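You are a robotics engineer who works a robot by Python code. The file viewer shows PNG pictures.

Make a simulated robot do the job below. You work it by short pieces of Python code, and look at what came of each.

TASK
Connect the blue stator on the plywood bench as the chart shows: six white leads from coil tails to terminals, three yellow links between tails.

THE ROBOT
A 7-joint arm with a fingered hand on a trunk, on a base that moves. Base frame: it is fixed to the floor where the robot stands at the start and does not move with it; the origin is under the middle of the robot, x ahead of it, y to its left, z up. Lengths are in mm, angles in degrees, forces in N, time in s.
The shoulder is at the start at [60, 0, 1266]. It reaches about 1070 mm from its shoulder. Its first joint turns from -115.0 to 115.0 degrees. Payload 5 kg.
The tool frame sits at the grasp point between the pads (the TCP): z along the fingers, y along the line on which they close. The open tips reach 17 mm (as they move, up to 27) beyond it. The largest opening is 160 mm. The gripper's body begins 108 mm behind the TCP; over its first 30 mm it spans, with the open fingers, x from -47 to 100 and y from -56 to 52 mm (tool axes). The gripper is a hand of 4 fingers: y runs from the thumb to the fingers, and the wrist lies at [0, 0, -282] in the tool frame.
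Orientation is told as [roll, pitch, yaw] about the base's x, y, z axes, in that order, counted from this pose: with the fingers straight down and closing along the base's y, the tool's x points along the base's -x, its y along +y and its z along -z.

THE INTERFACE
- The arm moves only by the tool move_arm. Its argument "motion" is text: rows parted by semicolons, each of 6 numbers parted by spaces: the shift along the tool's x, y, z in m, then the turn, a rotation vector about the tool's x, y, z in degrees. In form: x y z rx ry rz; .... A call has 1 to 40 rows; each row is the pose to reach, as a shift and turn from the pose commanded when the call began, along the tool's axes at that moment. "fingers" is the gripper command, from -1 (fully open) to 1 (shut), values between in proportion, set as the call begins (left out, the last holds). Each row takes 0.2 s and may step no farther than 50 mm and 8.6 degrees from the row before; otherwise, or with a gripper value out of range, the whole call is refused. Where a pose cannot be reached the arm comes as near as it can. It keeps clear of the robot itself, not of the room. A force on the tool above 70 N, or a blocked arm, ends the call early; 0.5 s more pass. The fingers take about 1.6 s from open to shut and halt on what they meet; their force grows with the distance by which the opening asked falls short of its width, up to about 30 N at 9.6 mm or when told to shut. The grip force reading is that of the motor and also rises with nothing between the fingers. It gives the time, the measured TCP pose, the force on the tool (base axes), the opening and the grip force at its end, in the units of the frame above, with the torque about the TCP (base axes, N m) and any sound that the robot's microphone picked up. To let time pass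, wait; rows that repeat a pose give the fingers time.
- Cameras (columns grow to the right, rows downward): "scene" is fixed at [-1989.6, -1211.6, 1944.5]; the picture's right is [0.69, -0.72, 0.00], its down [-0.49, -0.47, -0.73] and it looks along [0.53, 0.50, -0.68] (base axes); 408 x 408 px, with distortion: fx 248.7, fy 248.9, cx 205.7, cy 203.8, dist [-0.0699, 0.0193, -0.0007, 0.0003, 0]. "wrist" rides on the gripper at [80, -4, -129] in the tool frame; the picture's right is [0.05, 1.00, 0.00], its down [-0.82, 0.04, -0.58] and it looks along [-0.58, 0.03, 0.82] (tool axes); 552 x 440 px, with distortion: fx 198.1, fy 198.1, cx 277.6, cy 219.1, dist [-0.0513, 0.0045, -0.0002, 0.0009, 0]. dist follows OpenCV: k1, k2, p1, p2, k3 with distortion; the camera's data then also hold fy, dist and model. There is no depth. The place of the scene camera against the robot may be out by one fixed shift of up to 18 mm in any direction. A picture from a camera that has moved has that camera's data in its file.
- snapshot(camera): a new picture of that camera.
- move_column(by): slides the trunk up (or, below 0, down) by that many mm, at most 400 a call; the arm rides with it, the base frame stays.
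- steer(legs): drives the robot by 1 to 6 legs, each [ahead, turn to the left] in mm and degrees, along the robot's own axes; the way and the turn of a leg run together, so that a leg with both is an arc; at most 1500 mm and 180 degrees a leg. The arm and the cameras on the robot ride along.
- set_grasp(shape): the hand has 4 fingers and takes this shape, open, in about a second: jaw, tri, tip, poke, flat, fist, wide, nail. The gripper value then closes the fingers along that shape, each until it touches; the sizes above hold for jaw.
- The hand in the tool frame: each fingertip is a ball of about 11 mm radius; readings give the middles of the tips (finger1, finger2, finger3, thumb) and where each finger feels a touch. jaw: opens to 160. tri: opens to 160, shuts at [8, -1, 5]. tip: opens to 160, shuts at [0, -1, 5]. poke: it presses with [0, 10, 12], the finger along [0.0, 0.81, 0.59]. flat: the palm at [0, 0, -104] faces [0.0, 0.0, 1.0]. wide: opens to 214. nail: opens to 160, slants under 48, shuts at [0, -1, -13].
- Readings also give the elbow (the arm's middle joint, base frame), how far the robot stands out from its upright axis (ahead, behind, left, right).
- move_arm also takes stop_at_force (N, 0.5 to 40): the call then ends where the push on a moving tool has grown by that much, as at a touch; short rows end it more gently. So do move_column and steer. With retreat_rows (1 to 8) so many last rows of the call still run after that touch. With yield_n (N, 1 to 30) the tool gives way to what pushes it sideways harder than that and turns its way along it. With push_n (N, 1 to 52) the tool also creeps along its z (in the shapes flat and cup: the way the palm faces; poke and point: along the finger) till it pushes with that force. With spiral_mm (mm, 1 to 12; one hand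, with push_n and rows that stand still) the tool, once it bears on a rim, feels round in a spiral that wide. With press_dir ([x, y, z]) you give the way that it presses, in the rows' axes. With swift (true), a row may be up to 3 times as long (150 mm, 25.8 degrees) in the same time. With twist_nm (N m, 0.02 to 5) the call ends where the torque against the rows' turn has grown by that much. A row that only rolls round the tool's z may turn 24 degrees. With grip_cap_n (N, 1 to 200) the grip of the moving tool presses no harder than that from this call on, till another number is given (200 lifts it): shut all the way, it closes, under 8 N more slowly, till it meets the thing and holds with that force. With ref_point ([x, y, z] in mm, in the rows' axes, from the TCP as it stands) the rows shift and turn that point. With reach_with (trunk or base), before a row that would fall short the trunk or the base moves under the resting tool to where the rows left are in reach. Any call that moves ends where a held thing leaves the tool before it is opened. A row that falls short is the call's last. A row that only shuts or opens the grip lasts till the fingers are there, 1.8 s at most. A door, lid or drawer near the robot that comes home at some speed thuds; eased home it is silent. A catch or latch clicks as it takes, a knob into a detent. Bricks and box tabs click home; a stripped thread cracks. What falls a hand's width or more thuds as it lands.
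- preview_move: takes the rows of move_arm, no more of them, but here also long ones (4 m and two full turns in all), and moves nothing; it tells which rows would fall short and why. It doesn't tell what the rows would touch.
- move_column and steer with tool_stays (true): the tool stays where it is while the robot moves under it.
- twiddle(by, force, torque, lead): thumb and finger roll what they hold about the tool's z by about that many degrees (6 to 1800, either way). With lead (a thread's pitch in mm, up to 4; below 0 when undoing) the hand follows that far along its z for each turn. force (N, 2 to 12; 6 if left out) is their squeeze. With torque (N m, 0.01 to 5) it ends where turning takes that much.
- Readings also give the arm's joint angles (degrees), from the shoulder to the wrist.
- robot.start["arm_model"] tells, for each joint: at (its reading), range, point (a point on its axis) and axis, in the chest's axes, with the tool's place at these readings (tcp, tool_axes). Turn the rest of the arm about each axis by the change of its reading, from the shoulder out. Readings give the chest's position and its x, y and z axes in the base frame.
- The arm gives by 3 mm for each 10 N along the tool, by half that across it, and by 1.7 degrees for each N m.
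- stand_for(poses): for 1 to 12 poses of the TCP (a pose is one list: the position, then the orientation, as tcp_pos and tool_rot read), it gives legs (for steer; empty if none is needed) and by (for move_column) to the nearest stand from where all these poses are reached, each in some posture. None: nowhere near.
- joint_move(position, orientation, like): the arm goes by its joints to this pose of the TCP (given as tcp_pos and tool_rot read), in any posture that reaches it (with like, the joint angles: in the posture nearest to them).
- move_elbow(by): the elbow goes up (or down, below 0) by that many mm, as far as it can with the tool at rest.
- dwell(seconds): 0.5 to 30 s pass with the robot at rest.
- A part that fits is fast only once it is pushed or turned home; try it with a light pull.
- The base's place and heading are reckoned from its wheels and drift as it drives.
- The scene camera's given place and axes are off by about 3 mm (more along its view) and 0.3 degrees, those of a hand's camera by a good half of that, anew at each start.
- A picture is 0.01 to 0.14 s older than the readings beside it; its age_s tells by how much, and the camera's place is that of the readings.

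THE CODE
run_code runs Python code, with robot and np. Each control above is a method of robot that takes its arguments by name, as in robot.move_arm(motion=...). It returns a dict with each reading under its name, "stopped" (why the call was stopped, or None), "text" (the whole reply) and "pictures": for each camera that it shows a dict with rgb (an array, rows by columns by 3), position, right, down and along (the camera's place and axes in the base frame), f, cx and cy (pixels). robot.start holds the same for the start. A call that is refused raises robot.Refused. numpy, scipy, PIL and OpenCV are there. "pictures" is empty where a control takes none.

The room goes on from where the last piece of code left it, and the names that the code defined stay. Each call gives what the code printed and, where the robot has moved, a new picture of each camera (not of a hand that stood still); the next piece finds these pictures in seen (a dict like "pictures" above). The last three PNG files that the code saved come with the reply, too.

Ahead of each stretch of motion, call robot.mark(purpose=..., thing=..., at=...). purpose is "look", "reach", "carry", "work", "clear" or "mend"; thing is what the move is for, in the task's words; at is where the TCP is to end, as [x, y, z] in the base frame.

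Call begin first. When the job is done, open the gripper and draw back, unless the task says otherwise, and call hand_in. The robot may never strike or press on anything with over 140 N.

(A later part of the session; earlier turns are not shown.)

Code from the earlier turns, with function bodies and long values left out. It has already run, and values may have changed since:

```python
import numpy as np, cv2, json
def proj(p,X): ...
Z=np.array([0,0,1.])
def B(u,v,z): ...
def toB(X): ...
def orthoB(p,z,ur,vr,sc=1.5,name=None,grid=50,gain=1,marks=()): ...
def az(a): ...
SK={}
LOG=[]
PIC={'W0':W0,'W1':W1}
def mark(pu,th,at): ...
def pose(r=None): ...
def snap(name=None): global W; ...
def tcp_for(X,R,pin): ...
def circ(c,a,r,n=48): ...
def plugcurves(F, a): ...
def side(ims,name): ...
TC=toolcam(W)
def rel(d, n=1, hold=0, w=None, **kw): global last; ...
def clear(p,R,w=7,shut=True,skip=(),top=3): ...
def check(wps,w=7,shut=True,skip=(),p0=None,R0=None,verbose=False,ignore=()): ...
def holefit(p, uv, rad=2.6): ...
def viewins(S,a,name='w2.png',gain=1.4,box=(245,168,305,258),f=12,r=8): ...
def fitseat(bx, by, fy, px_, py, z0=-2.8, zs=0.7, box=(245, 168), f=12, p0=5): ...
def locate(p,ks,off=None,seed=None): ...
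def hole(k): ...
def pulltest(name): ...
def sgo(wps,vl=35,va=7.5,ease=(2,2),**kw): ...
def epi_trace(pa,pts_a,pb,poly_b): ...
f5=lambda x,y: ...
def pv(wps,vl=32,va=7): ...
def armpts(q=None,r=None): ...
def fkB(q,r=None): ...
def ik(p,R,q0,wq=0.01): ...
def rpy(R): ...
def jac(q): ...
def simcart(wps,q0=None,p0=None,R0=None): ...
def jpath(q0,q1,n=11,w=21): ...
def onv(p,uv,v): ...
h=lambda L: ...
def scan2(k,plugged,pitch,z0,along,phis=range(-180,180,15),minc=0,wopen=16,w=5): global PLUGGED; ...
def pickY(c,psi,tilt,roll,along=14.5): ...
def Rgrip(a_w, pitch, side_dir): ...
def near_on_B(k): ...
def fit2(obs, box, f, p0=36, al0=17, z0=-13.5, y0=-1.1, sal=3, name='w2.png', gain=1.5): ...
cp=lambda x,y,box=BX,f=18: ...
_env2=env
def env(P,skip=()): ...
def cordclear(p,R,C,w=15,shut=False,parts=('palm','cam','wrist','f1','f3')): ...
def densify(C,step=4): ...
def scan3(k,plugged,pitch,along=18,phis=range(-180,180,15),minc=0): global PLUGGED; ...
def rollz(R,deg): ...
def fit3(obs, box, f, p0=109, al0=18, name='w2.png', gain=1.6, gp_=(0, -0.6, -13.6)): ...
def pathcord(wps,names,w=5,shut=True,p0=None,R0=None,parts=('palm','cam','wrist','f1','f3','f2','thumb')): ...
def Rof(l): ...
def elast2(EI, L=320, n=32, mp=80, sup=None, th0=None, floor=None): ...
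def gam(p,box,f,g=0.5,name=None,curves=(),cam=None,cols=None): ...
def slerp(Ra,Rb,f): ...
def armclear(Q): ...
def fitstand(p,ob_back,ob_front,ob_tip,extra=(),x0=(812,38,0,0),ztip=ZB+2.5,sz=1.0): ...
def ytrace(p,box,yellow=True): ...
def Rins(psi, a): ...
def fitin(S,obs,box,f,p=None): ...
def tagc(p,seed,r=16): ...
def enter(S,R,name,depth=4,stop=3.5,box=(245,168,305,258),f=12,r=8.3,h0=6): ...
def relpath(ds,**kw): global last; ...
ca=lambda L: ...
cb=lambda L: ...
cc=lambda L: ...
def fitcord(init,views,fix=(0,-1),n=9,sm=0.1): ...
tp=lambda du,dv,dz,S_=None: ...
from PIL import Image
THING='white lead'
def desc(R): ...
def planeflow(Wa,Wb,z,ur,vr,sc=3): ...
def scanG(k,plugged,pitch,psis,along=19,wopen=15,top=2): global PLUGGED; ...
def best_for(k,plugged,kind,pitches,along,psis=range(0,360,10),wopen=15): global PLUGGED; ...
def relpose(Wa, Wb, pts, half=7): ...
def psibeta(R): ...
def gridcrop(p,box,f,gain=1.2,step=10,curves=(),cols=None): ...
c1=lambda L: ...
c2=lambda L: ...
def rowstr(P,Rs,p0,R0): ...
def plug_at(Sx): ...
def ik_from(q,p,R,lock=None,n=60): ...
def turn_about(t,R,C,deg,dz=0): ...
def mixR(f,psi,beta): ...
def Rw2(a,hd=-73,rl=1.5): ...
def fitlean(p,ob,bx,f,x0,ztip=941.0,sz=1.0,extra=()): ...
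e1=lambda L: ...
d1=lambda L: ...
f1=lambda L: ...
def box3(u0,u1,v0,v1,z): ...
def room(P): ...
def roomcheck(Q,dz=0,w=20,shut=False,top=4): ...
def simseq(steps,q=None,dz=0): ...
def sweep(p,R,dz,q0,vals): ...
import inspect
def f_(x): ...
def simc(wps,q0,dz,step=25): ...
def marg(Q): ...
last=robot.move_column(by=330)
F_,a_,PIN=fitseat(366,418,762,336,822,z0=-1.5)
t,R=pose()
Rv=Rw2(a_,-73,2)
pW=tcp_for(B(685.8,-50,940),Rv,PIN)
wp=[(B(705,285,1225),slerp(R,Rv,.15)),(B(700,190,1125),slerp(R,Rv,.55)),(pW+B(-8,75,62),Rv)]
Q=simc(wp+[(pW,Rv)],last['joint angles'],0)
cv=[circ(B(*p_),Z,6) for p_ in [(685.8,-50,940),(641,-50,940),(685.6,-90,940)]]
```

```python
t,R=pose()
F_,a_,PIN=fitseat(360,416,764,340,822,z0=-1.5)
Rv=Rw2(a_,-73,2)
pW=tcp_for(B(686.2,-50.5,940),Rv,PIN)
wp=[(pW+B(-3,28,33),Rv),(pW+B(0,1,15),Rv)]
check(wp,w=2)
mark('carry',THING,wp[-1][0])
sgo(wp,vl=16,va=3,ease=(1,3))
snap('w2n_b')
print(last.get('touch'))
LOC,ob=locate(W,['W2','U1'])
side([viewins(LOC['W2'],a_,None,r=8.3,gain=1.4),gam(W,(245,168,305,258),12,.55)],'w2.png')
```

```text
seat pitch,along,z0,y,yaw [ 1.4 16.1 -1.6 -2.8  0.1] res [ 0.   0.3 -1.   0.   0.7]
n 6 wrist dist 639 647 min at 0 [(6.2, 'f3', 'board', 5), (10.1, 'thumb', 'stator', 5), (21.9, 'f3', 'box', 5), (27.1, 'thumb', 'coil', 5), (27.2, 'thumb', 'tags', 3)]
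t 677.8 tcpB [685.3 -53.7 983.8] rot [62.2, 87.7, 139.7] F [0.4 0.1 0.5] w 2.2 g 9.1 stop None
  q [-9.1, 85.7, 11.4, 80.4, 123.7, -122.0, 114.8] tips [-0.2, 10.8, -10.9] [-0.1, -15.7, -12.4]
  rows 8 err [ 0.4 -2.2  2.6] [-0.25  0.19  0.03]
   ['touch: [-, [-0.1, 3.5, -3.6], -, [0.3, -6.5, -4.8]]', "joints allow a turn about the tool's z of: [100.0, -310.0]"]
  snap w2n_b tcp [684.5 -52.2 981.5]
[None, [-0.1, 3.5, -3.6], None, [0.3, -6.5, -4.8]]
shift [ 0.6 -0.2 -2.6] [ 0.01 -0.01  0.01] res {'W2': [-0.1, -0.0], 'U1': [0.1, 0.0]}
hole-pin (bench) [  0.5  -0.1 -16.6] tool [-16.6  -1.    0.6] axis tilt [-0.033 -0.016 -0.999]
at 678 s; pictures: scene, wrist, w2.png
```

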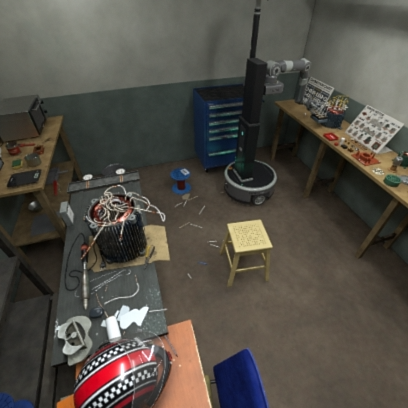

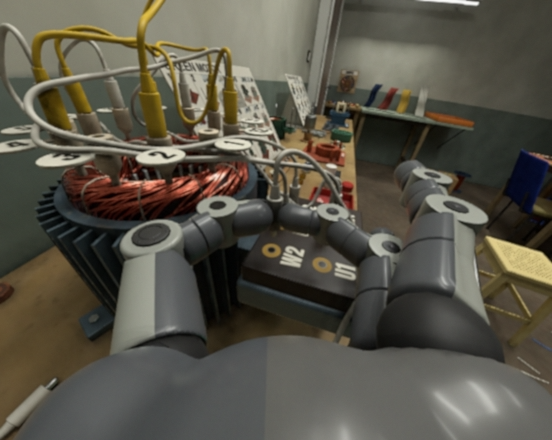

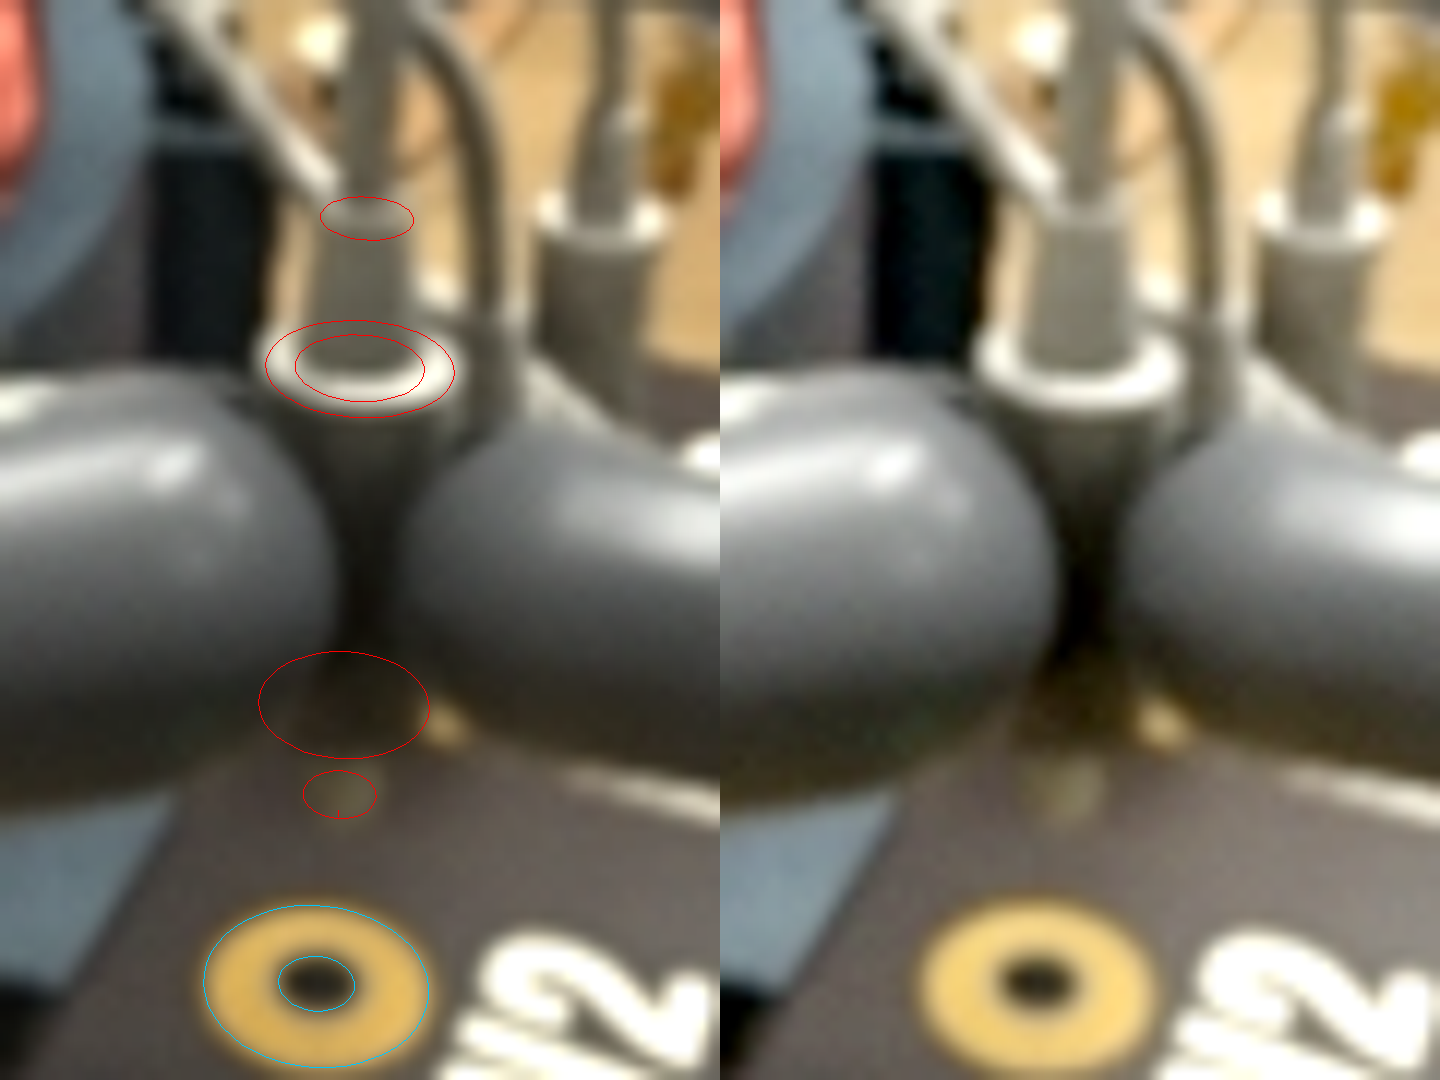

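```python
mark('work',THING,pose()[0]+B(0.5,-0.3,-27))
relpath([B(0.5,-0.3,-6),B(0.5,-0.3,-10.5),B(0.5,-0.3,-12.8)],stop_at_force=3)
snap('w2n_c')
print(last.get('touch'))
ob={'U1':holefit(W,proj(W,LOC['U1']),4)}
print(ob,proj(W,LOC['U1']),proj(W,LOC['W2']))
side([viewins(LOC['W2'],a_,None,r=8.3,gain=1.4),gam(W,(245,168,305,258),12,.55),gam(PIC['v1_b'],(245,168,305,258),12,.55)],'w2.png')
```

```text
t 679.2 tcpB [686.3 -52.6 974.5] rot [62.2, 87.3, 139.7] F [-1.4  0.5  1.1] w 2.2 g 8.9 stop stopped in row 3: the force on the tool changed by as much as was asked; the commanded pose now lies on the row's line, as far along as the tool got
  q [-8.5, 86.9, 12.4, 79.2, 123.1, -122.8, 114.6] tips [-0.2, 10.8, -10.9] [-0.1, -15.7, -12.4]
   ['touch: [-, [-1.0, 4.3, -3.1], [-38.3, 70.2, -49.1], [-0.7, -7.1, -3.6]]', "stopped in row 3: the force on the tool changed by as much as was asked; the commanded pose now lies on the row's line, as far along as the tool got"]
  snap w2n_c tcp [685.3 -51.1 972.2]
[None, [-1.0, 4.3, -3.1], [-38.3, 70.2, -49.1], [-0.7, -7.1, -3.6]]
{'U1': array([323.99291038, 256.28133736])} [324.35073706 255.78474405] [272.56599701 241.04192016]
hole-pin (bench) [-0.1 -1.3 -7.3] tool [-7.3  0.1  1.4] axis tilt [-0.041 -0.016 -0.999]
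at 679 s; pictures: scene, wrist
```

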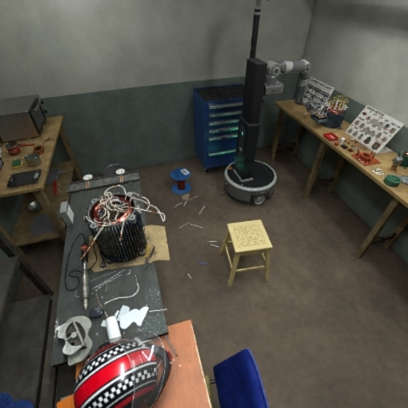

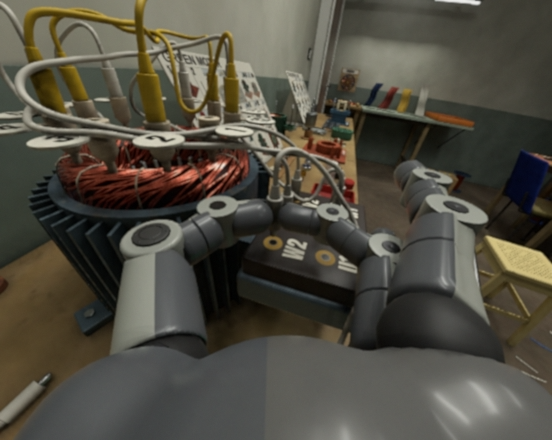

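```python
t,R=pose()
X=t+R@np.array([-38.3,70.2,-49.1]);print(toB(X),proj(W,X))
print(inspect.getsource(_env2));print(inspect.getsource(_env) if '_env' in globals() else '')
cv=[circ(X,Z,1.5)]
side([gam(PIC['w2n_b'],(290,190,400,350),6,.6),gam(W,(290,190,400,350),6,.6,curves=cv)],'o1.png')
side([viewins(LOC['W2'],a_,None,r=8.3,gain=1.4),gam(W,(245,168,305,258),12,.55)],'w2.png')
print([k for k in PIC if k.startswith(('v1','u1','g5'))])
print(clear(t,R,w=2,top=4))
```

```text
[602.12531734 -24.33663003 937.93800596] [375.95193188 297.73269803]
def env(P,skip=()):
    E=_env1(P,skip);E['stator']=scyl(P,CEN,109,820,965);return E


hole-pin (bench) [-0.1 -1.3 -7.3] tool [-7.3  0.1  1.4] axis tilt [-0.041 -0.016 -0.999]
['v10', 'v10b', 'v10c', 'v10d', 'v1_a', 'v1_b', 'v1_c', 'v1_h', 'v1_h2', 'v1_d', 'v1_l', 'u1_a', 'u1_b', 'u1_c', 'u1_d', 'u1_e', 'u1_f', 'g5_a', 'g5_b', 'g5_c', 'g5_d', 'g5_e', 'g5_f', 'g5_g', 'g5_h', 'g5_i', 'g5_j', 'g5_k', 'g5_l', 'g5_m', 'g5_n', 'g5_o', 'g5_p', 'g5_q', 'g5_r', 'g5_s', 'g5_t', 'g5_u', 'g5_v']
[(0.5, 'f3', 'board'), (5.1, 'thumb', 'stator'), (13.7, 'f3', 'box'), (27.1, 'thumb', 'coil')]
at 679 s; pictures: o1.png, w2.png
```

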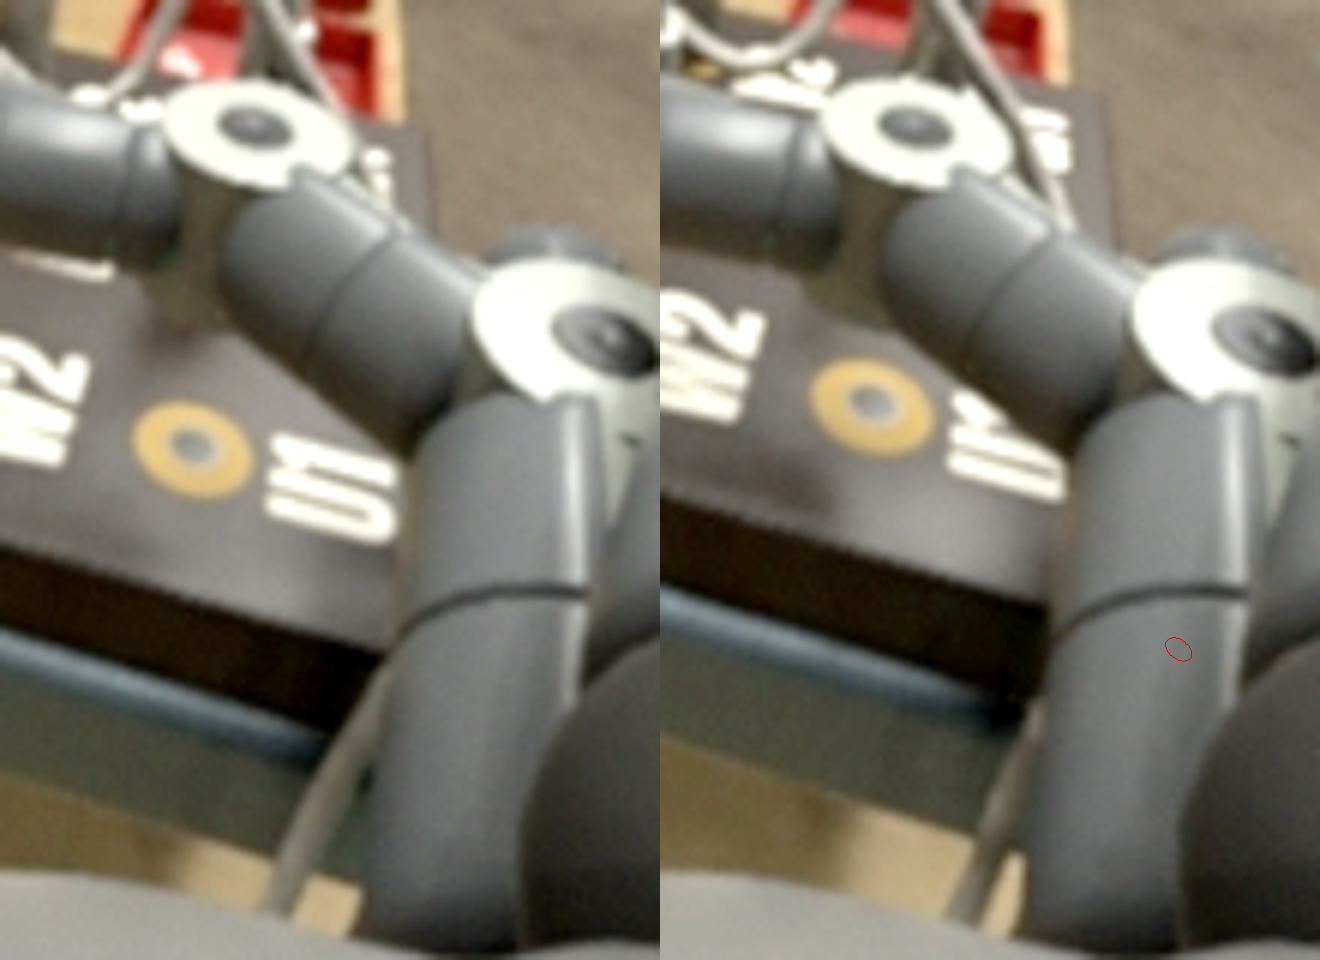

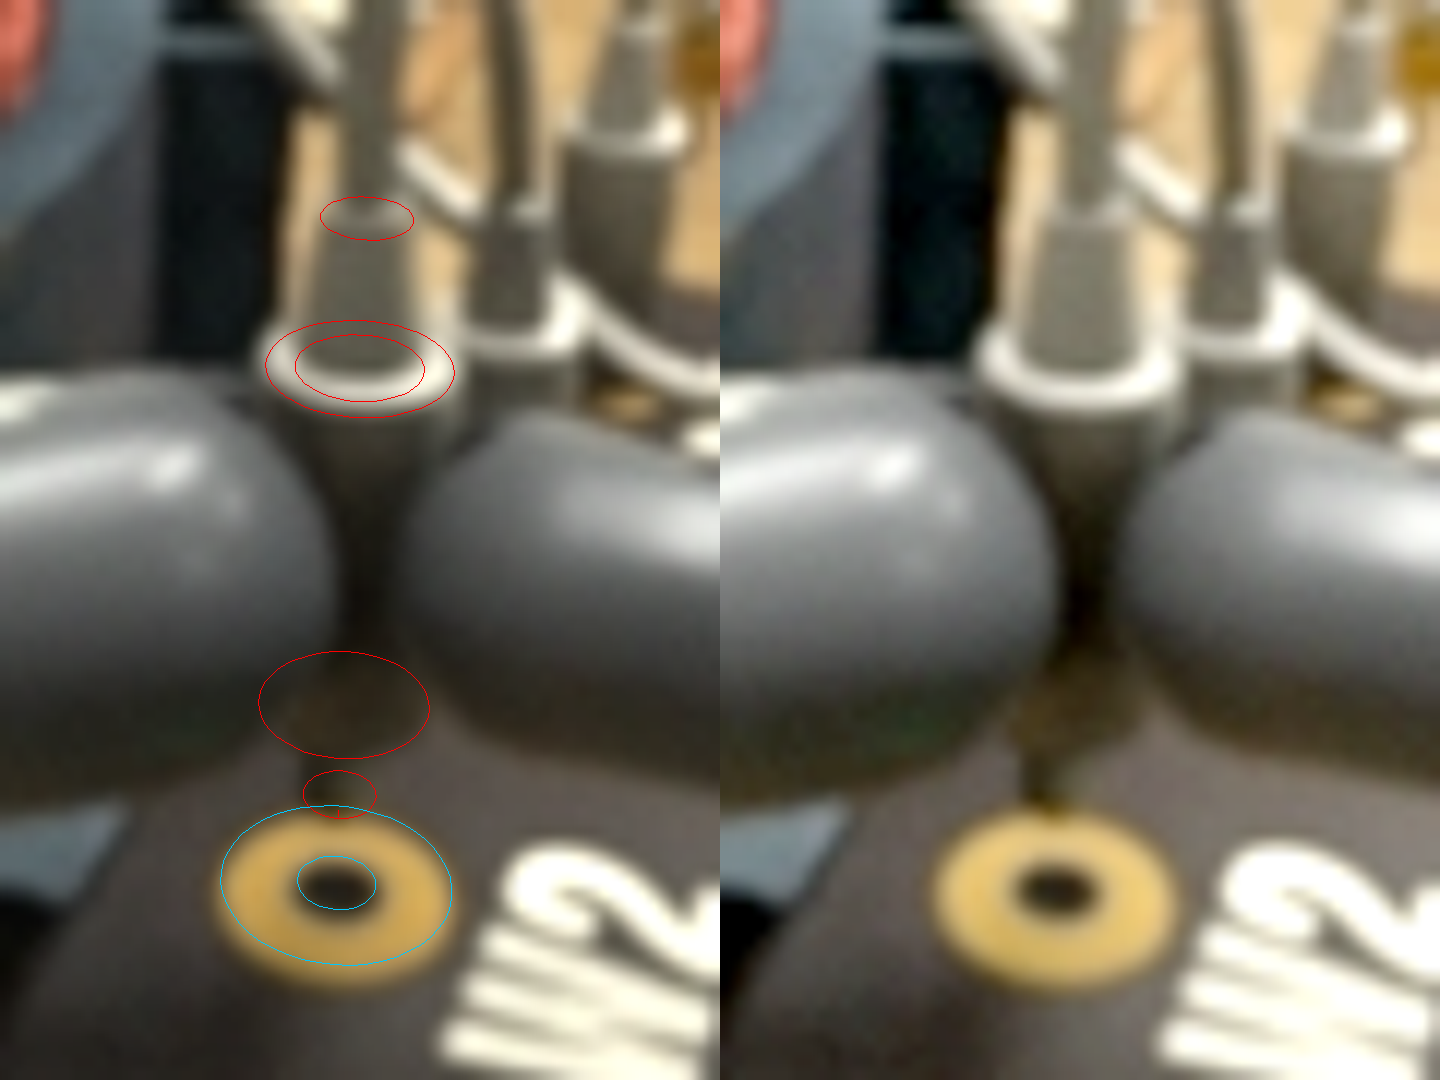

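```python
print(last['fingertips'])
for r in LOG:
    if 586<r['time']<589: print(r['fingertips'],toB(np.array(r['tcp_pos'])))
for k in ['w2n_b','w2n_c']:
    p=PIC[k]
    im=orthoB(p,937,(580,720),(-170,0),5,None,grid=10,gain=1.3);im.save(k+'.png')
side([Image.open('w2n_b.png'),Image.open('w2n_c.png')],'o1.png')
side([orthoB(PIC[k],937,(580,720),(-170,0),5,None,grid=10,gain=1.3) for k in ['w2_f','w2_e']],'o2.png')
```

```text
[[30.5, 94.4, 3.7], [-0.2, 10.8, -10.9], [-29.7, 95.1, 4.4], [-0.1, -15.7, -12.4]]
[[29.8, 94.5, 3.3], [0.7, 10.8, -10.9], [-29.1, 95.1, 3.5], [-0.1, -15.7, -14.1]] [684.79712091 -56.28706057 981.2       ]
[[29.8, 94.5, 3.3], [0.7, 10.8, -10.9], [-29.1, 95.1, 3.5], [-0.1, -15.7, -14.1]] [685.78774782 -53.77336641 965.        ]
at 679 s; pictures: w2n_c.png, o1.png, o2.png
```

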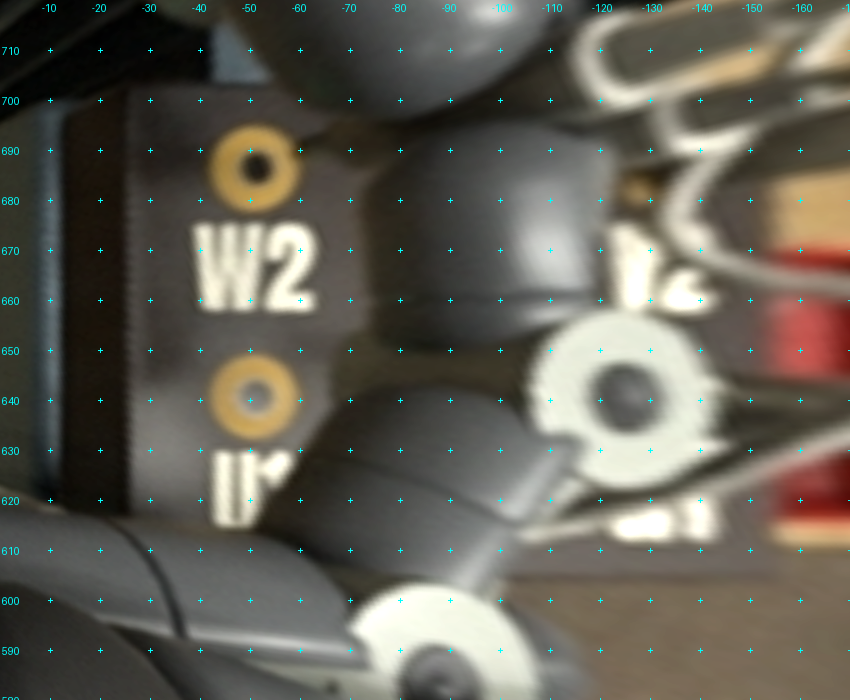

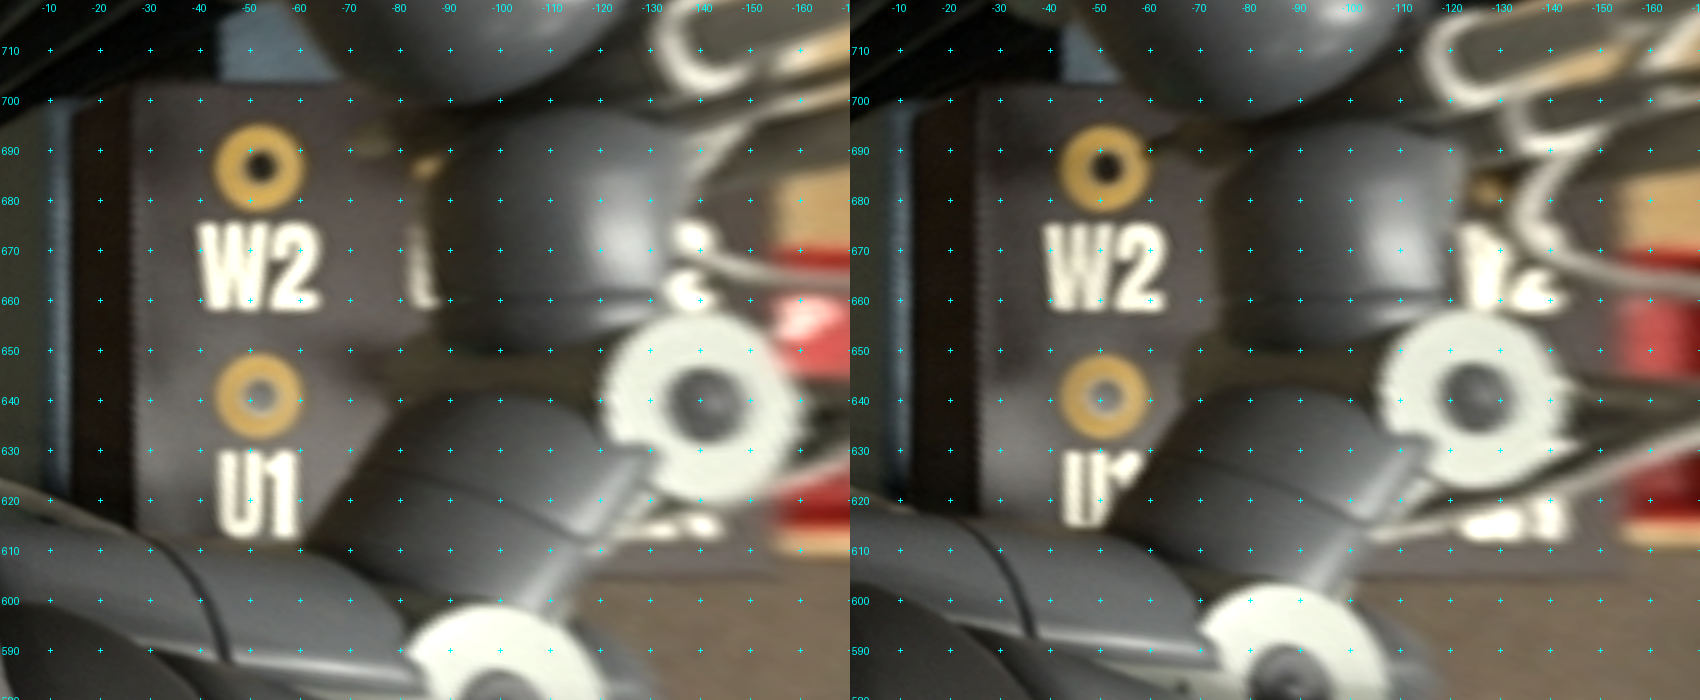

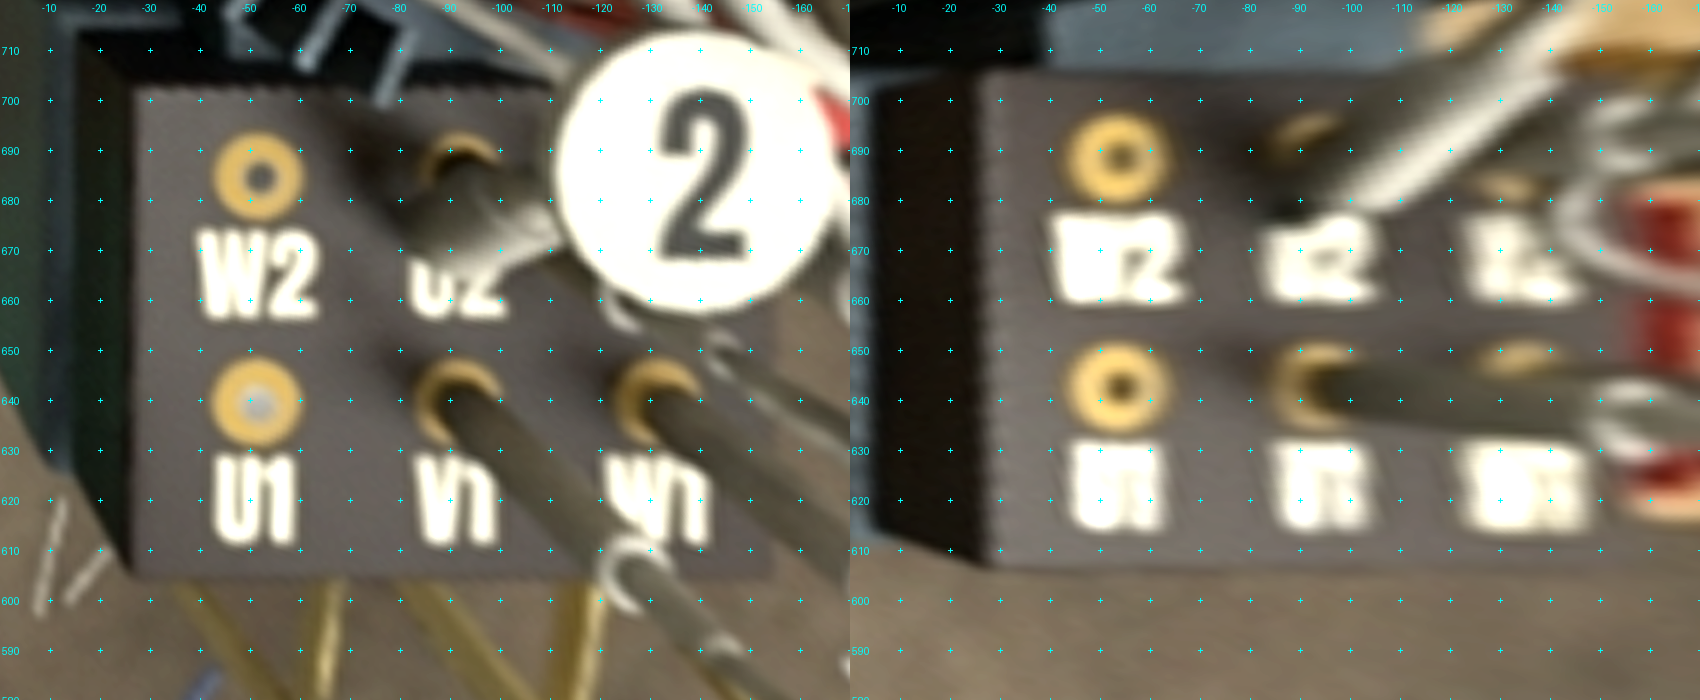

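```python
d=az(-73)*1.1
relpath([d*.6+B(0,0,-1.5),d+B(0,0,-3),d+B(0,0,-4.6),d+B(0,0,-4.6)],stop_at_force=6)
snap('w2n_d')
print(last.get('touch'),last['fingertips'],toB(np.array(last['contact_force'])).round(1),last['torque'])
ob={'U1':holefit(W,proj(W,LOC['U1']),4)}
print(ob,proj(W,LOC['U1']),proj(W,LOC['W2']))
side([viewins(LOC['W2'],a_,None,r=8.3,gain=1.4),gam(W,(245,168,305,258),12,.55),gam(PIC['v1_a'],(245,168,305,258),12,.55)],'w2.png') if False else None
a=viewins(LOC['W2'],a_,None,r=8.3,gain=1.4,box=(250,190,300,255),f=12)
side([a,gam(W,(250,190,300,255),12,.55),gam(PIC['w2_b'],(250,190,300,255),12,.55)],'w2.png')
```

```text
t 680.2 tcpB [685.6 -54.3 970.2] rot [62.2, 86.8, 139.7] F [-3.4  1.4  5.2] w 2.2 g 8.9 stop None
  q [-8.3, 87.3, 12.4, 78.9, 122.7, -122.5, 114.1] tips [-0.2, 10.8, -10.9] [-0.1, -15.7, -12.4]
   ['touch: [-, [0.1, 4.2, -2.7], [-34.8, 68.8, -50.2], [0.5, -7.3, -4.1]]']
  snap w2n_d tcp [684.7 -52.4 969.4]
[None, [0.1, 4.2, -2.7], [-34.8, 68.8, -50.2], [0.5, -7.3, -4.1]] [[30.5, 94.4, 3.7], [-0.2, 10.8, -10.9], [-30.2, 97.4, 3.1], [-0.1, -15.7, -12.4]] [-3.4  1.4  5.2] [0.39, 0.39, 0.04]
{'U1': array([324.09873249, 254.6572832 ])} [323.97680982 254.47000659] [271.50188337 239.32205154]
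hole-pin (bench) [ 0.7 -0.  -4.5] tool [-4.5 -0.9  0.3] axis tilt [-0.047 -0.015 -0.999]
at 680 s; pictures: scene, wrist, w2.png
```

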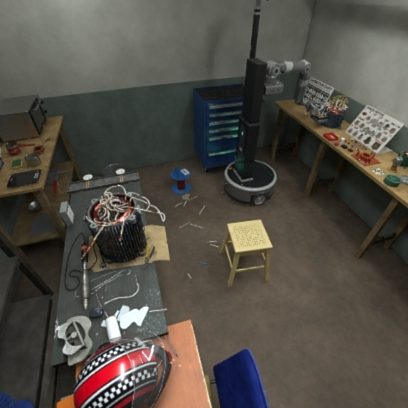

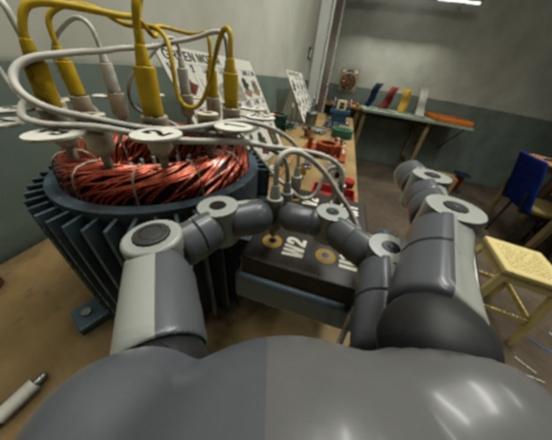

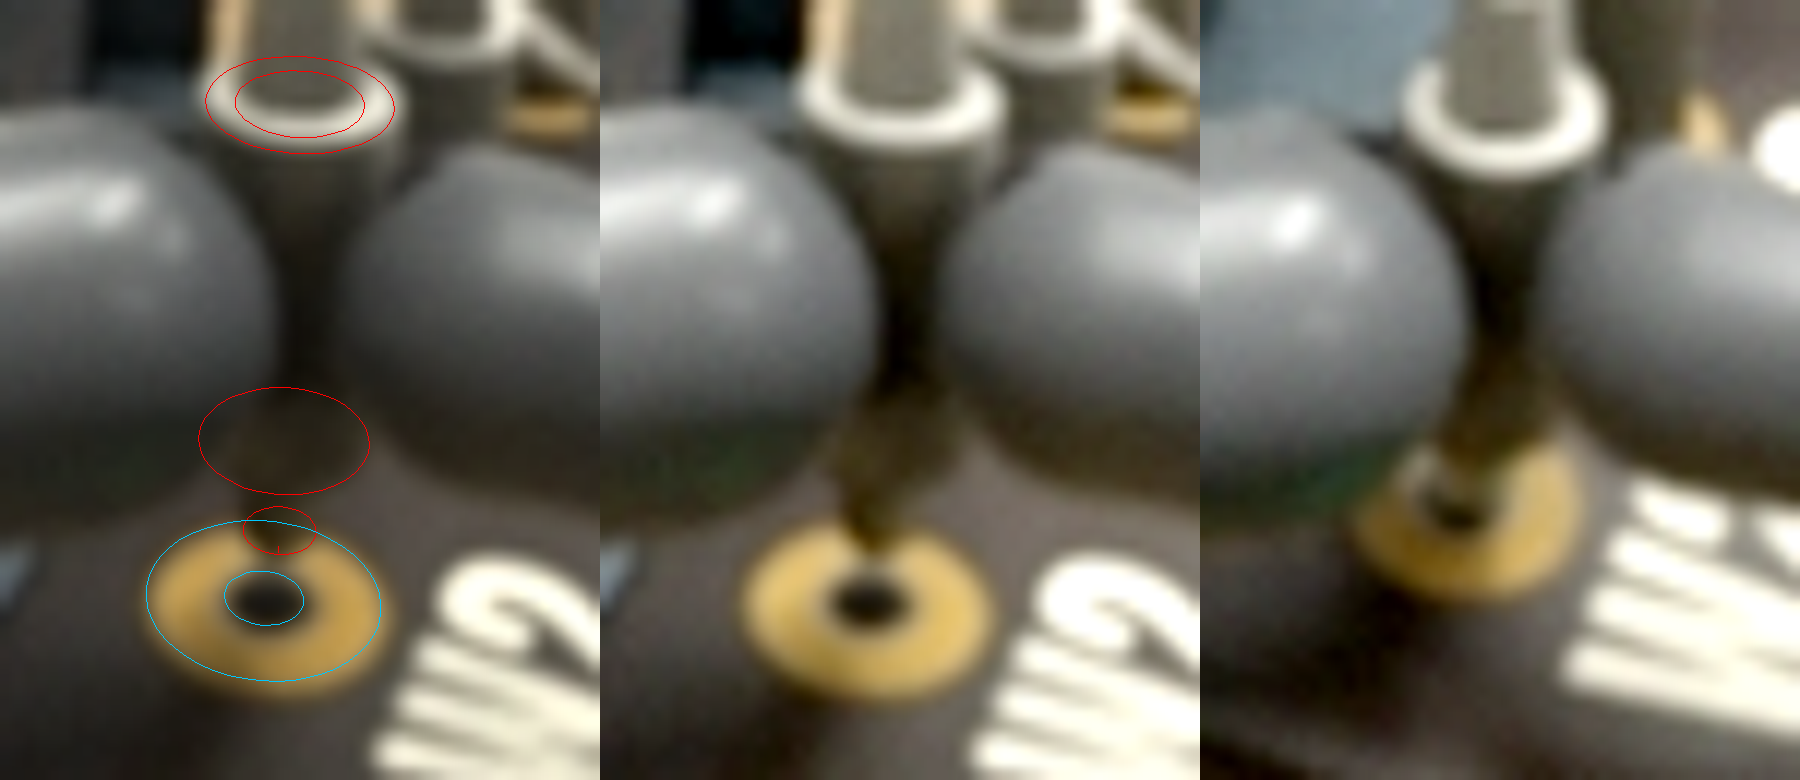

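```python
d=B(0.65,0,0)+az(-73)*0.3
relpath([d+B(0,0,-2),d+B(0,0,-4),d+B(0,0,-5.5),d+B(0,0,-7),d+B(0,0,-8.5)],stop_at_force=4)
snap('w2n_e')
print(last.get('touch'),last['fingertips'],toB(np.array(last['contact_force'])).round(1),last['torque'])
a=viewins(LOC['W2'],a_,None,r=8.3,gain=1.4,box=(250,190,300,255),f=12)
side([a,gam(W,(250,190,300,255),12,.55),gam(PIC['v1_b'],(250,190,300,255),12,.55)],'w2.png')
```

```text
t 682.0 tcpB [684.4 -53.4 961.7] rot [62.3, 87.2, 140.0] F [-5.2 -0.5  2.4] w 1.7 g 9.0 stop stopped in row 5: the force on the tool changed by as much as was asked; the commanded pose now lies on the row's line, as far along as the tool got
  q [-8.8, 88.5, 11.9, 77.8, 122.4, -122.0, 114.3] tips [-0.2, 10.8, -10.9] [-0.1, -15.7, -12.4]
   ['touch: [-, [0.6, 3.1, -3.3], [-29.6, 67.9, -50.8], [-2.3, -7.2, -3.2]]', "stopped in row 5: the force on the tool changed by as much as was asked; the commanded pose now lies on the row's line, as far along as the tool got"]
  snap w2n_e tcp [685.  -51.6 961.3]
[None, [0.6, 3.1, -3.3], [-29.6, 67.9, -50.8], [-2.3, -7.2, -3.2]] [[30.5, 94.4, 3.7], [-0.2, 10.8, -10.9], [-30.1, 98.1, 1.6], [-0.1, -15.7, -12.4]] [-5.2 -0.5  2.4] [0.24, 0.18, 0.06]
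hole-pin (bench) [ 0.3 -0.8  3.6] tool [3.6 0.1 0.8] axis tilt [-0.043 -0.016 -0.999]
at 682 s; pictures: scene, wrist, w2.png
```

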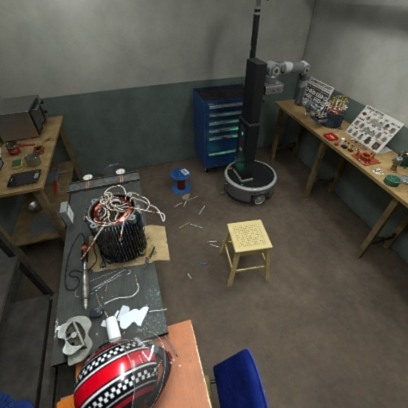

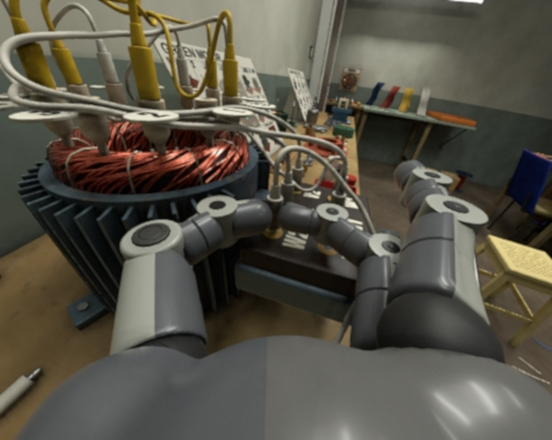

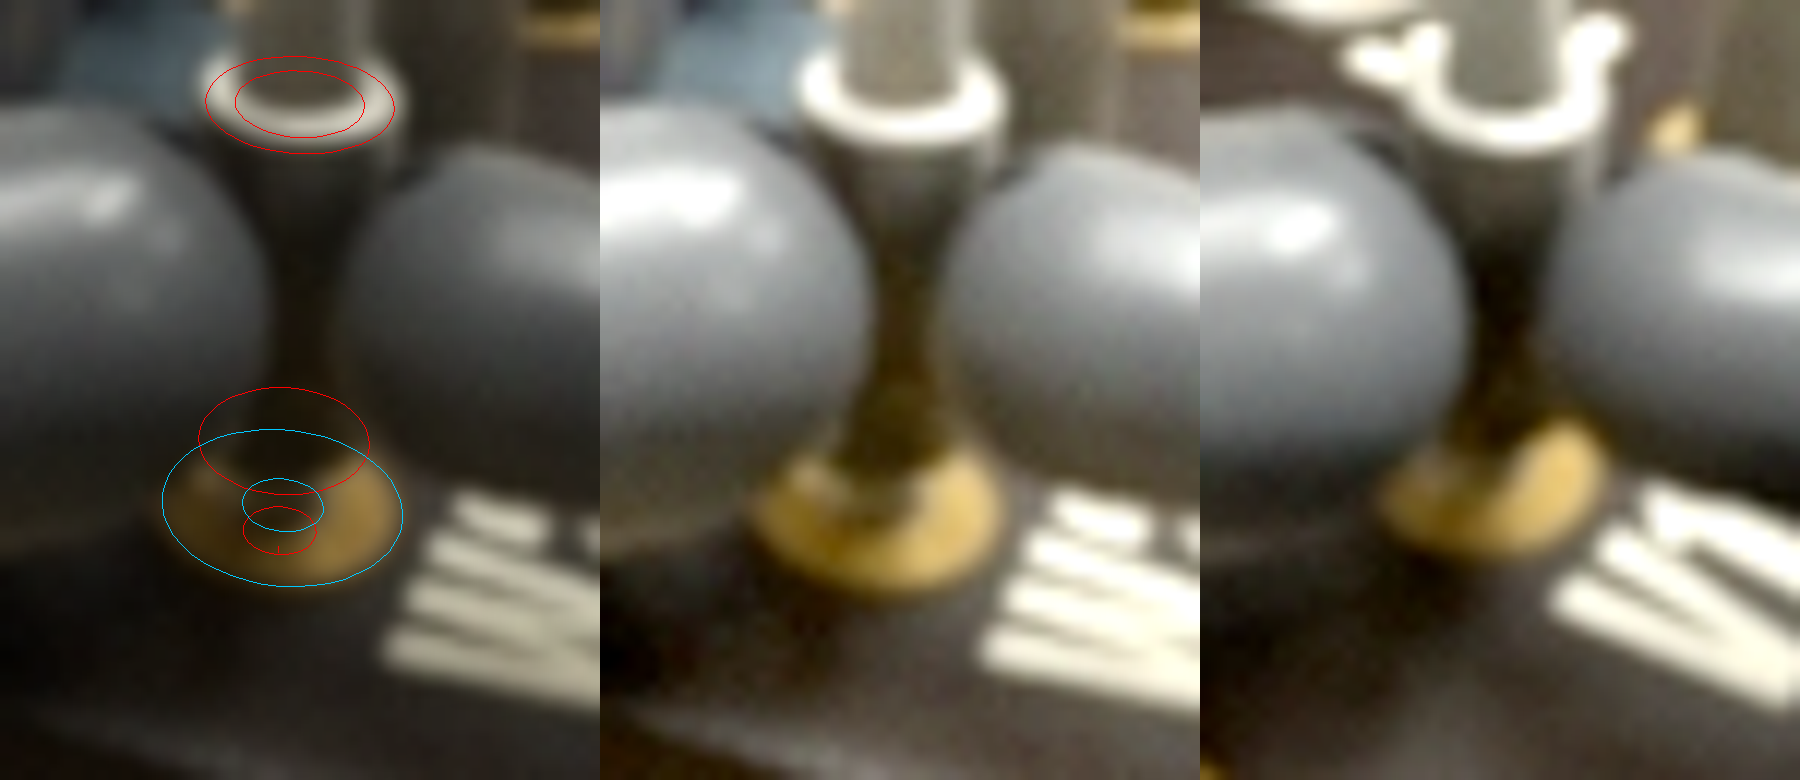

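```python
rel(B(0.2,0,-11.5)+az(-73)*1.1,7,hold=2,stop_at_force=19,fingers=1,grip_cap_n=24)
snap('w2n_f')
print(last['text'])
a=viewins(LOC['W2'],a_,None,r=8.3,gain=1.4,box=(250,180,300,255),f=12)
side([a,gam(W,(250,180,300,255),12,.55),gam(PIC['v1_c'],(250,180,300,255),12,.55)],'w2.png')
```

```text
t 683.9 tcpB [684.2 -53.4 955.2] rot [63.0, 86.9, 140.8] F [-10.9   4.   18.7] w 0.6 g 23.9 stop None
  q [-8.8, 89.6, 11.8, 76.3, 122.0, -121.5, 113.3] tips [-0.2, 10.8, -10.9] [0.6, -15.7, -13.5]
   ['mean force: [-6.91, 7.09, 17.43]', 'touch: [-, [0.3, 3.3, -1.5], [-30.0, 68.6, -51.4], [0.2, -6.8, -3.3]]', 'heard: snap']
  snap w2n_f tcp [684.4 -52.7 954.3]
time: 683.9
tcp_pos: [569.2, -383.4, 955.2]
tool_rot: [63.0, 86.9, 140.8]
contact_force: [-7.5, 8.8, 18.7]
mean force: [-6.91, 7.09, 17.43]
torque: [0.41, 0.31, 0.04]
width: 0.6
grip_force: 23.9
shape: nail
fingertips: [[30.1, 95.0, 5.1], [-0.2, 10.8, -10.9], [-30.1, 99.7, 2.5], [0.6, -15.7, -13.5]]
touch: [-, [0.3, 3.3, -1.5], [-30.0, 68.6, -51.4], [0.2, -6.8, -3.3]]
joint angles: [-8.8, 89.6, 11.8, 76.3, 122.0, -121.5, 113.3]
elbow: [478.1, -138.0, 1327.3]
joints allow a turn about the tool's z of: [90.0, -300.0]
trunk travel left (down, up): [-970.0, 20.0]
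robot x, y, heading: [61.3, 13.2, -28.6]
stands out: [707.0, 302.0, 345.0, 345.0]
chest position: [57.3, 17.3, 1361.5]
chest axes: [[0.8783, -0.4781, 0.0018], [0.4781, 0.8783, -0.0006], [-0.0013, 0.0014, 1.0]]
heard: snap
hole-pin (bench) [ 1.   0.4 10.6] tool [10.7 -0.5 -0.3] axis tilt [-0.048 -0.016 -0.999]
at 684 s; pictures: scene, wrist, w2.png
```

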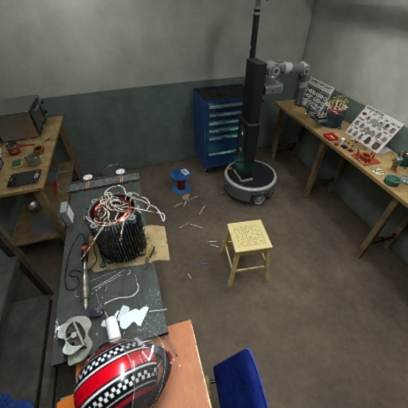

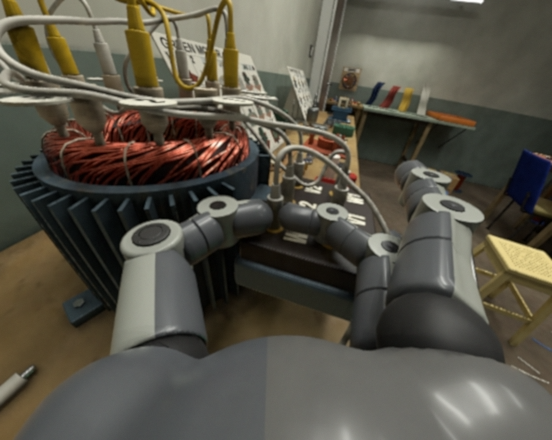

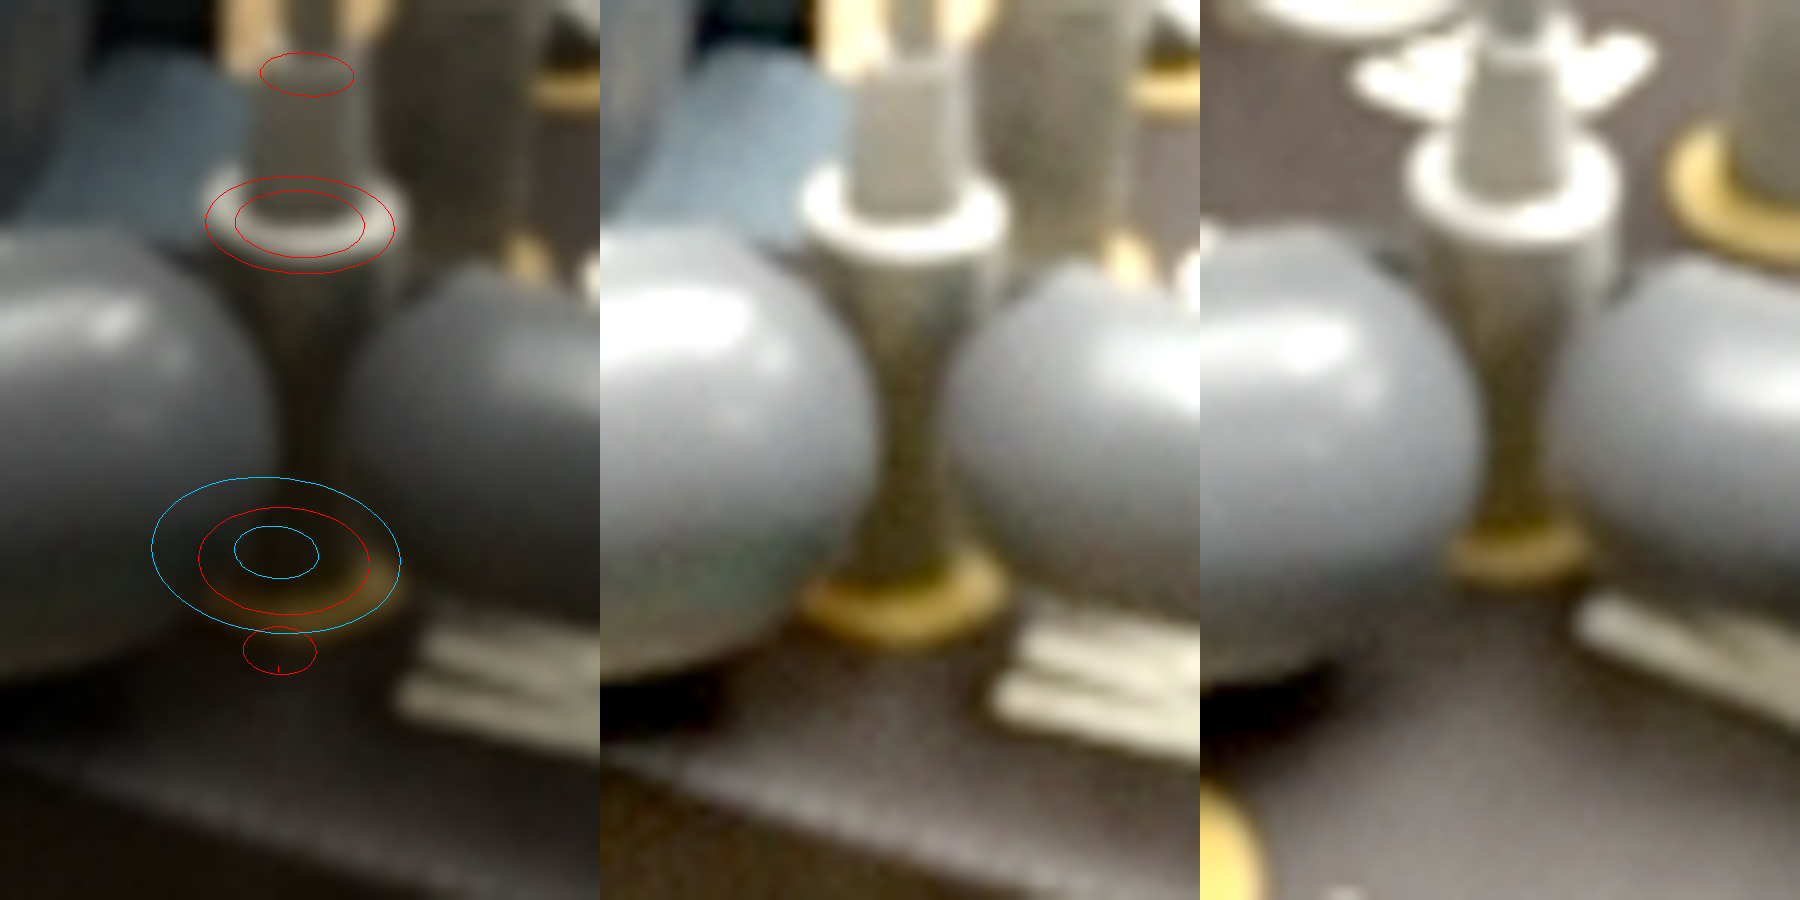

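```python
rel(B(0,0,6.0),3,hold=2)
snap('w2n_g')
print(toB(np.array(last['mean force'])).round(1))
side([gam(PIC['w2n_f'],(250,180,300,255),12,.55),gam(W,(250,180,300,255),12,.55)],'w2.png')
```

```text
t 685.0 tcpB [684.  -53.5 955.3] rot [60.6, 87.0, 138.3] F [-7.6  4.5  2.5] w 0.6 g 23.6 stop None
  q [-9.0, 89.3, 11.7, 76.8, 122.2, -121.3, 113.6] tips [-0.2, 10.8, -10.9] [-0.4, -16.0, -13.5]
   ['mean force: [-4.21, 6.15, 2.49]', 'touch: [-, [-0.6, 3.8, -2.0], [-30.2, 68.4, -50.7], [-0.7, -7.6, -3.4]]']
  snap w2n_g tcp [684.2 -52.8 954.4]
[-6.7  3.3  2.5]
at 685 s; pictures: scene, wrist, w2.png
```

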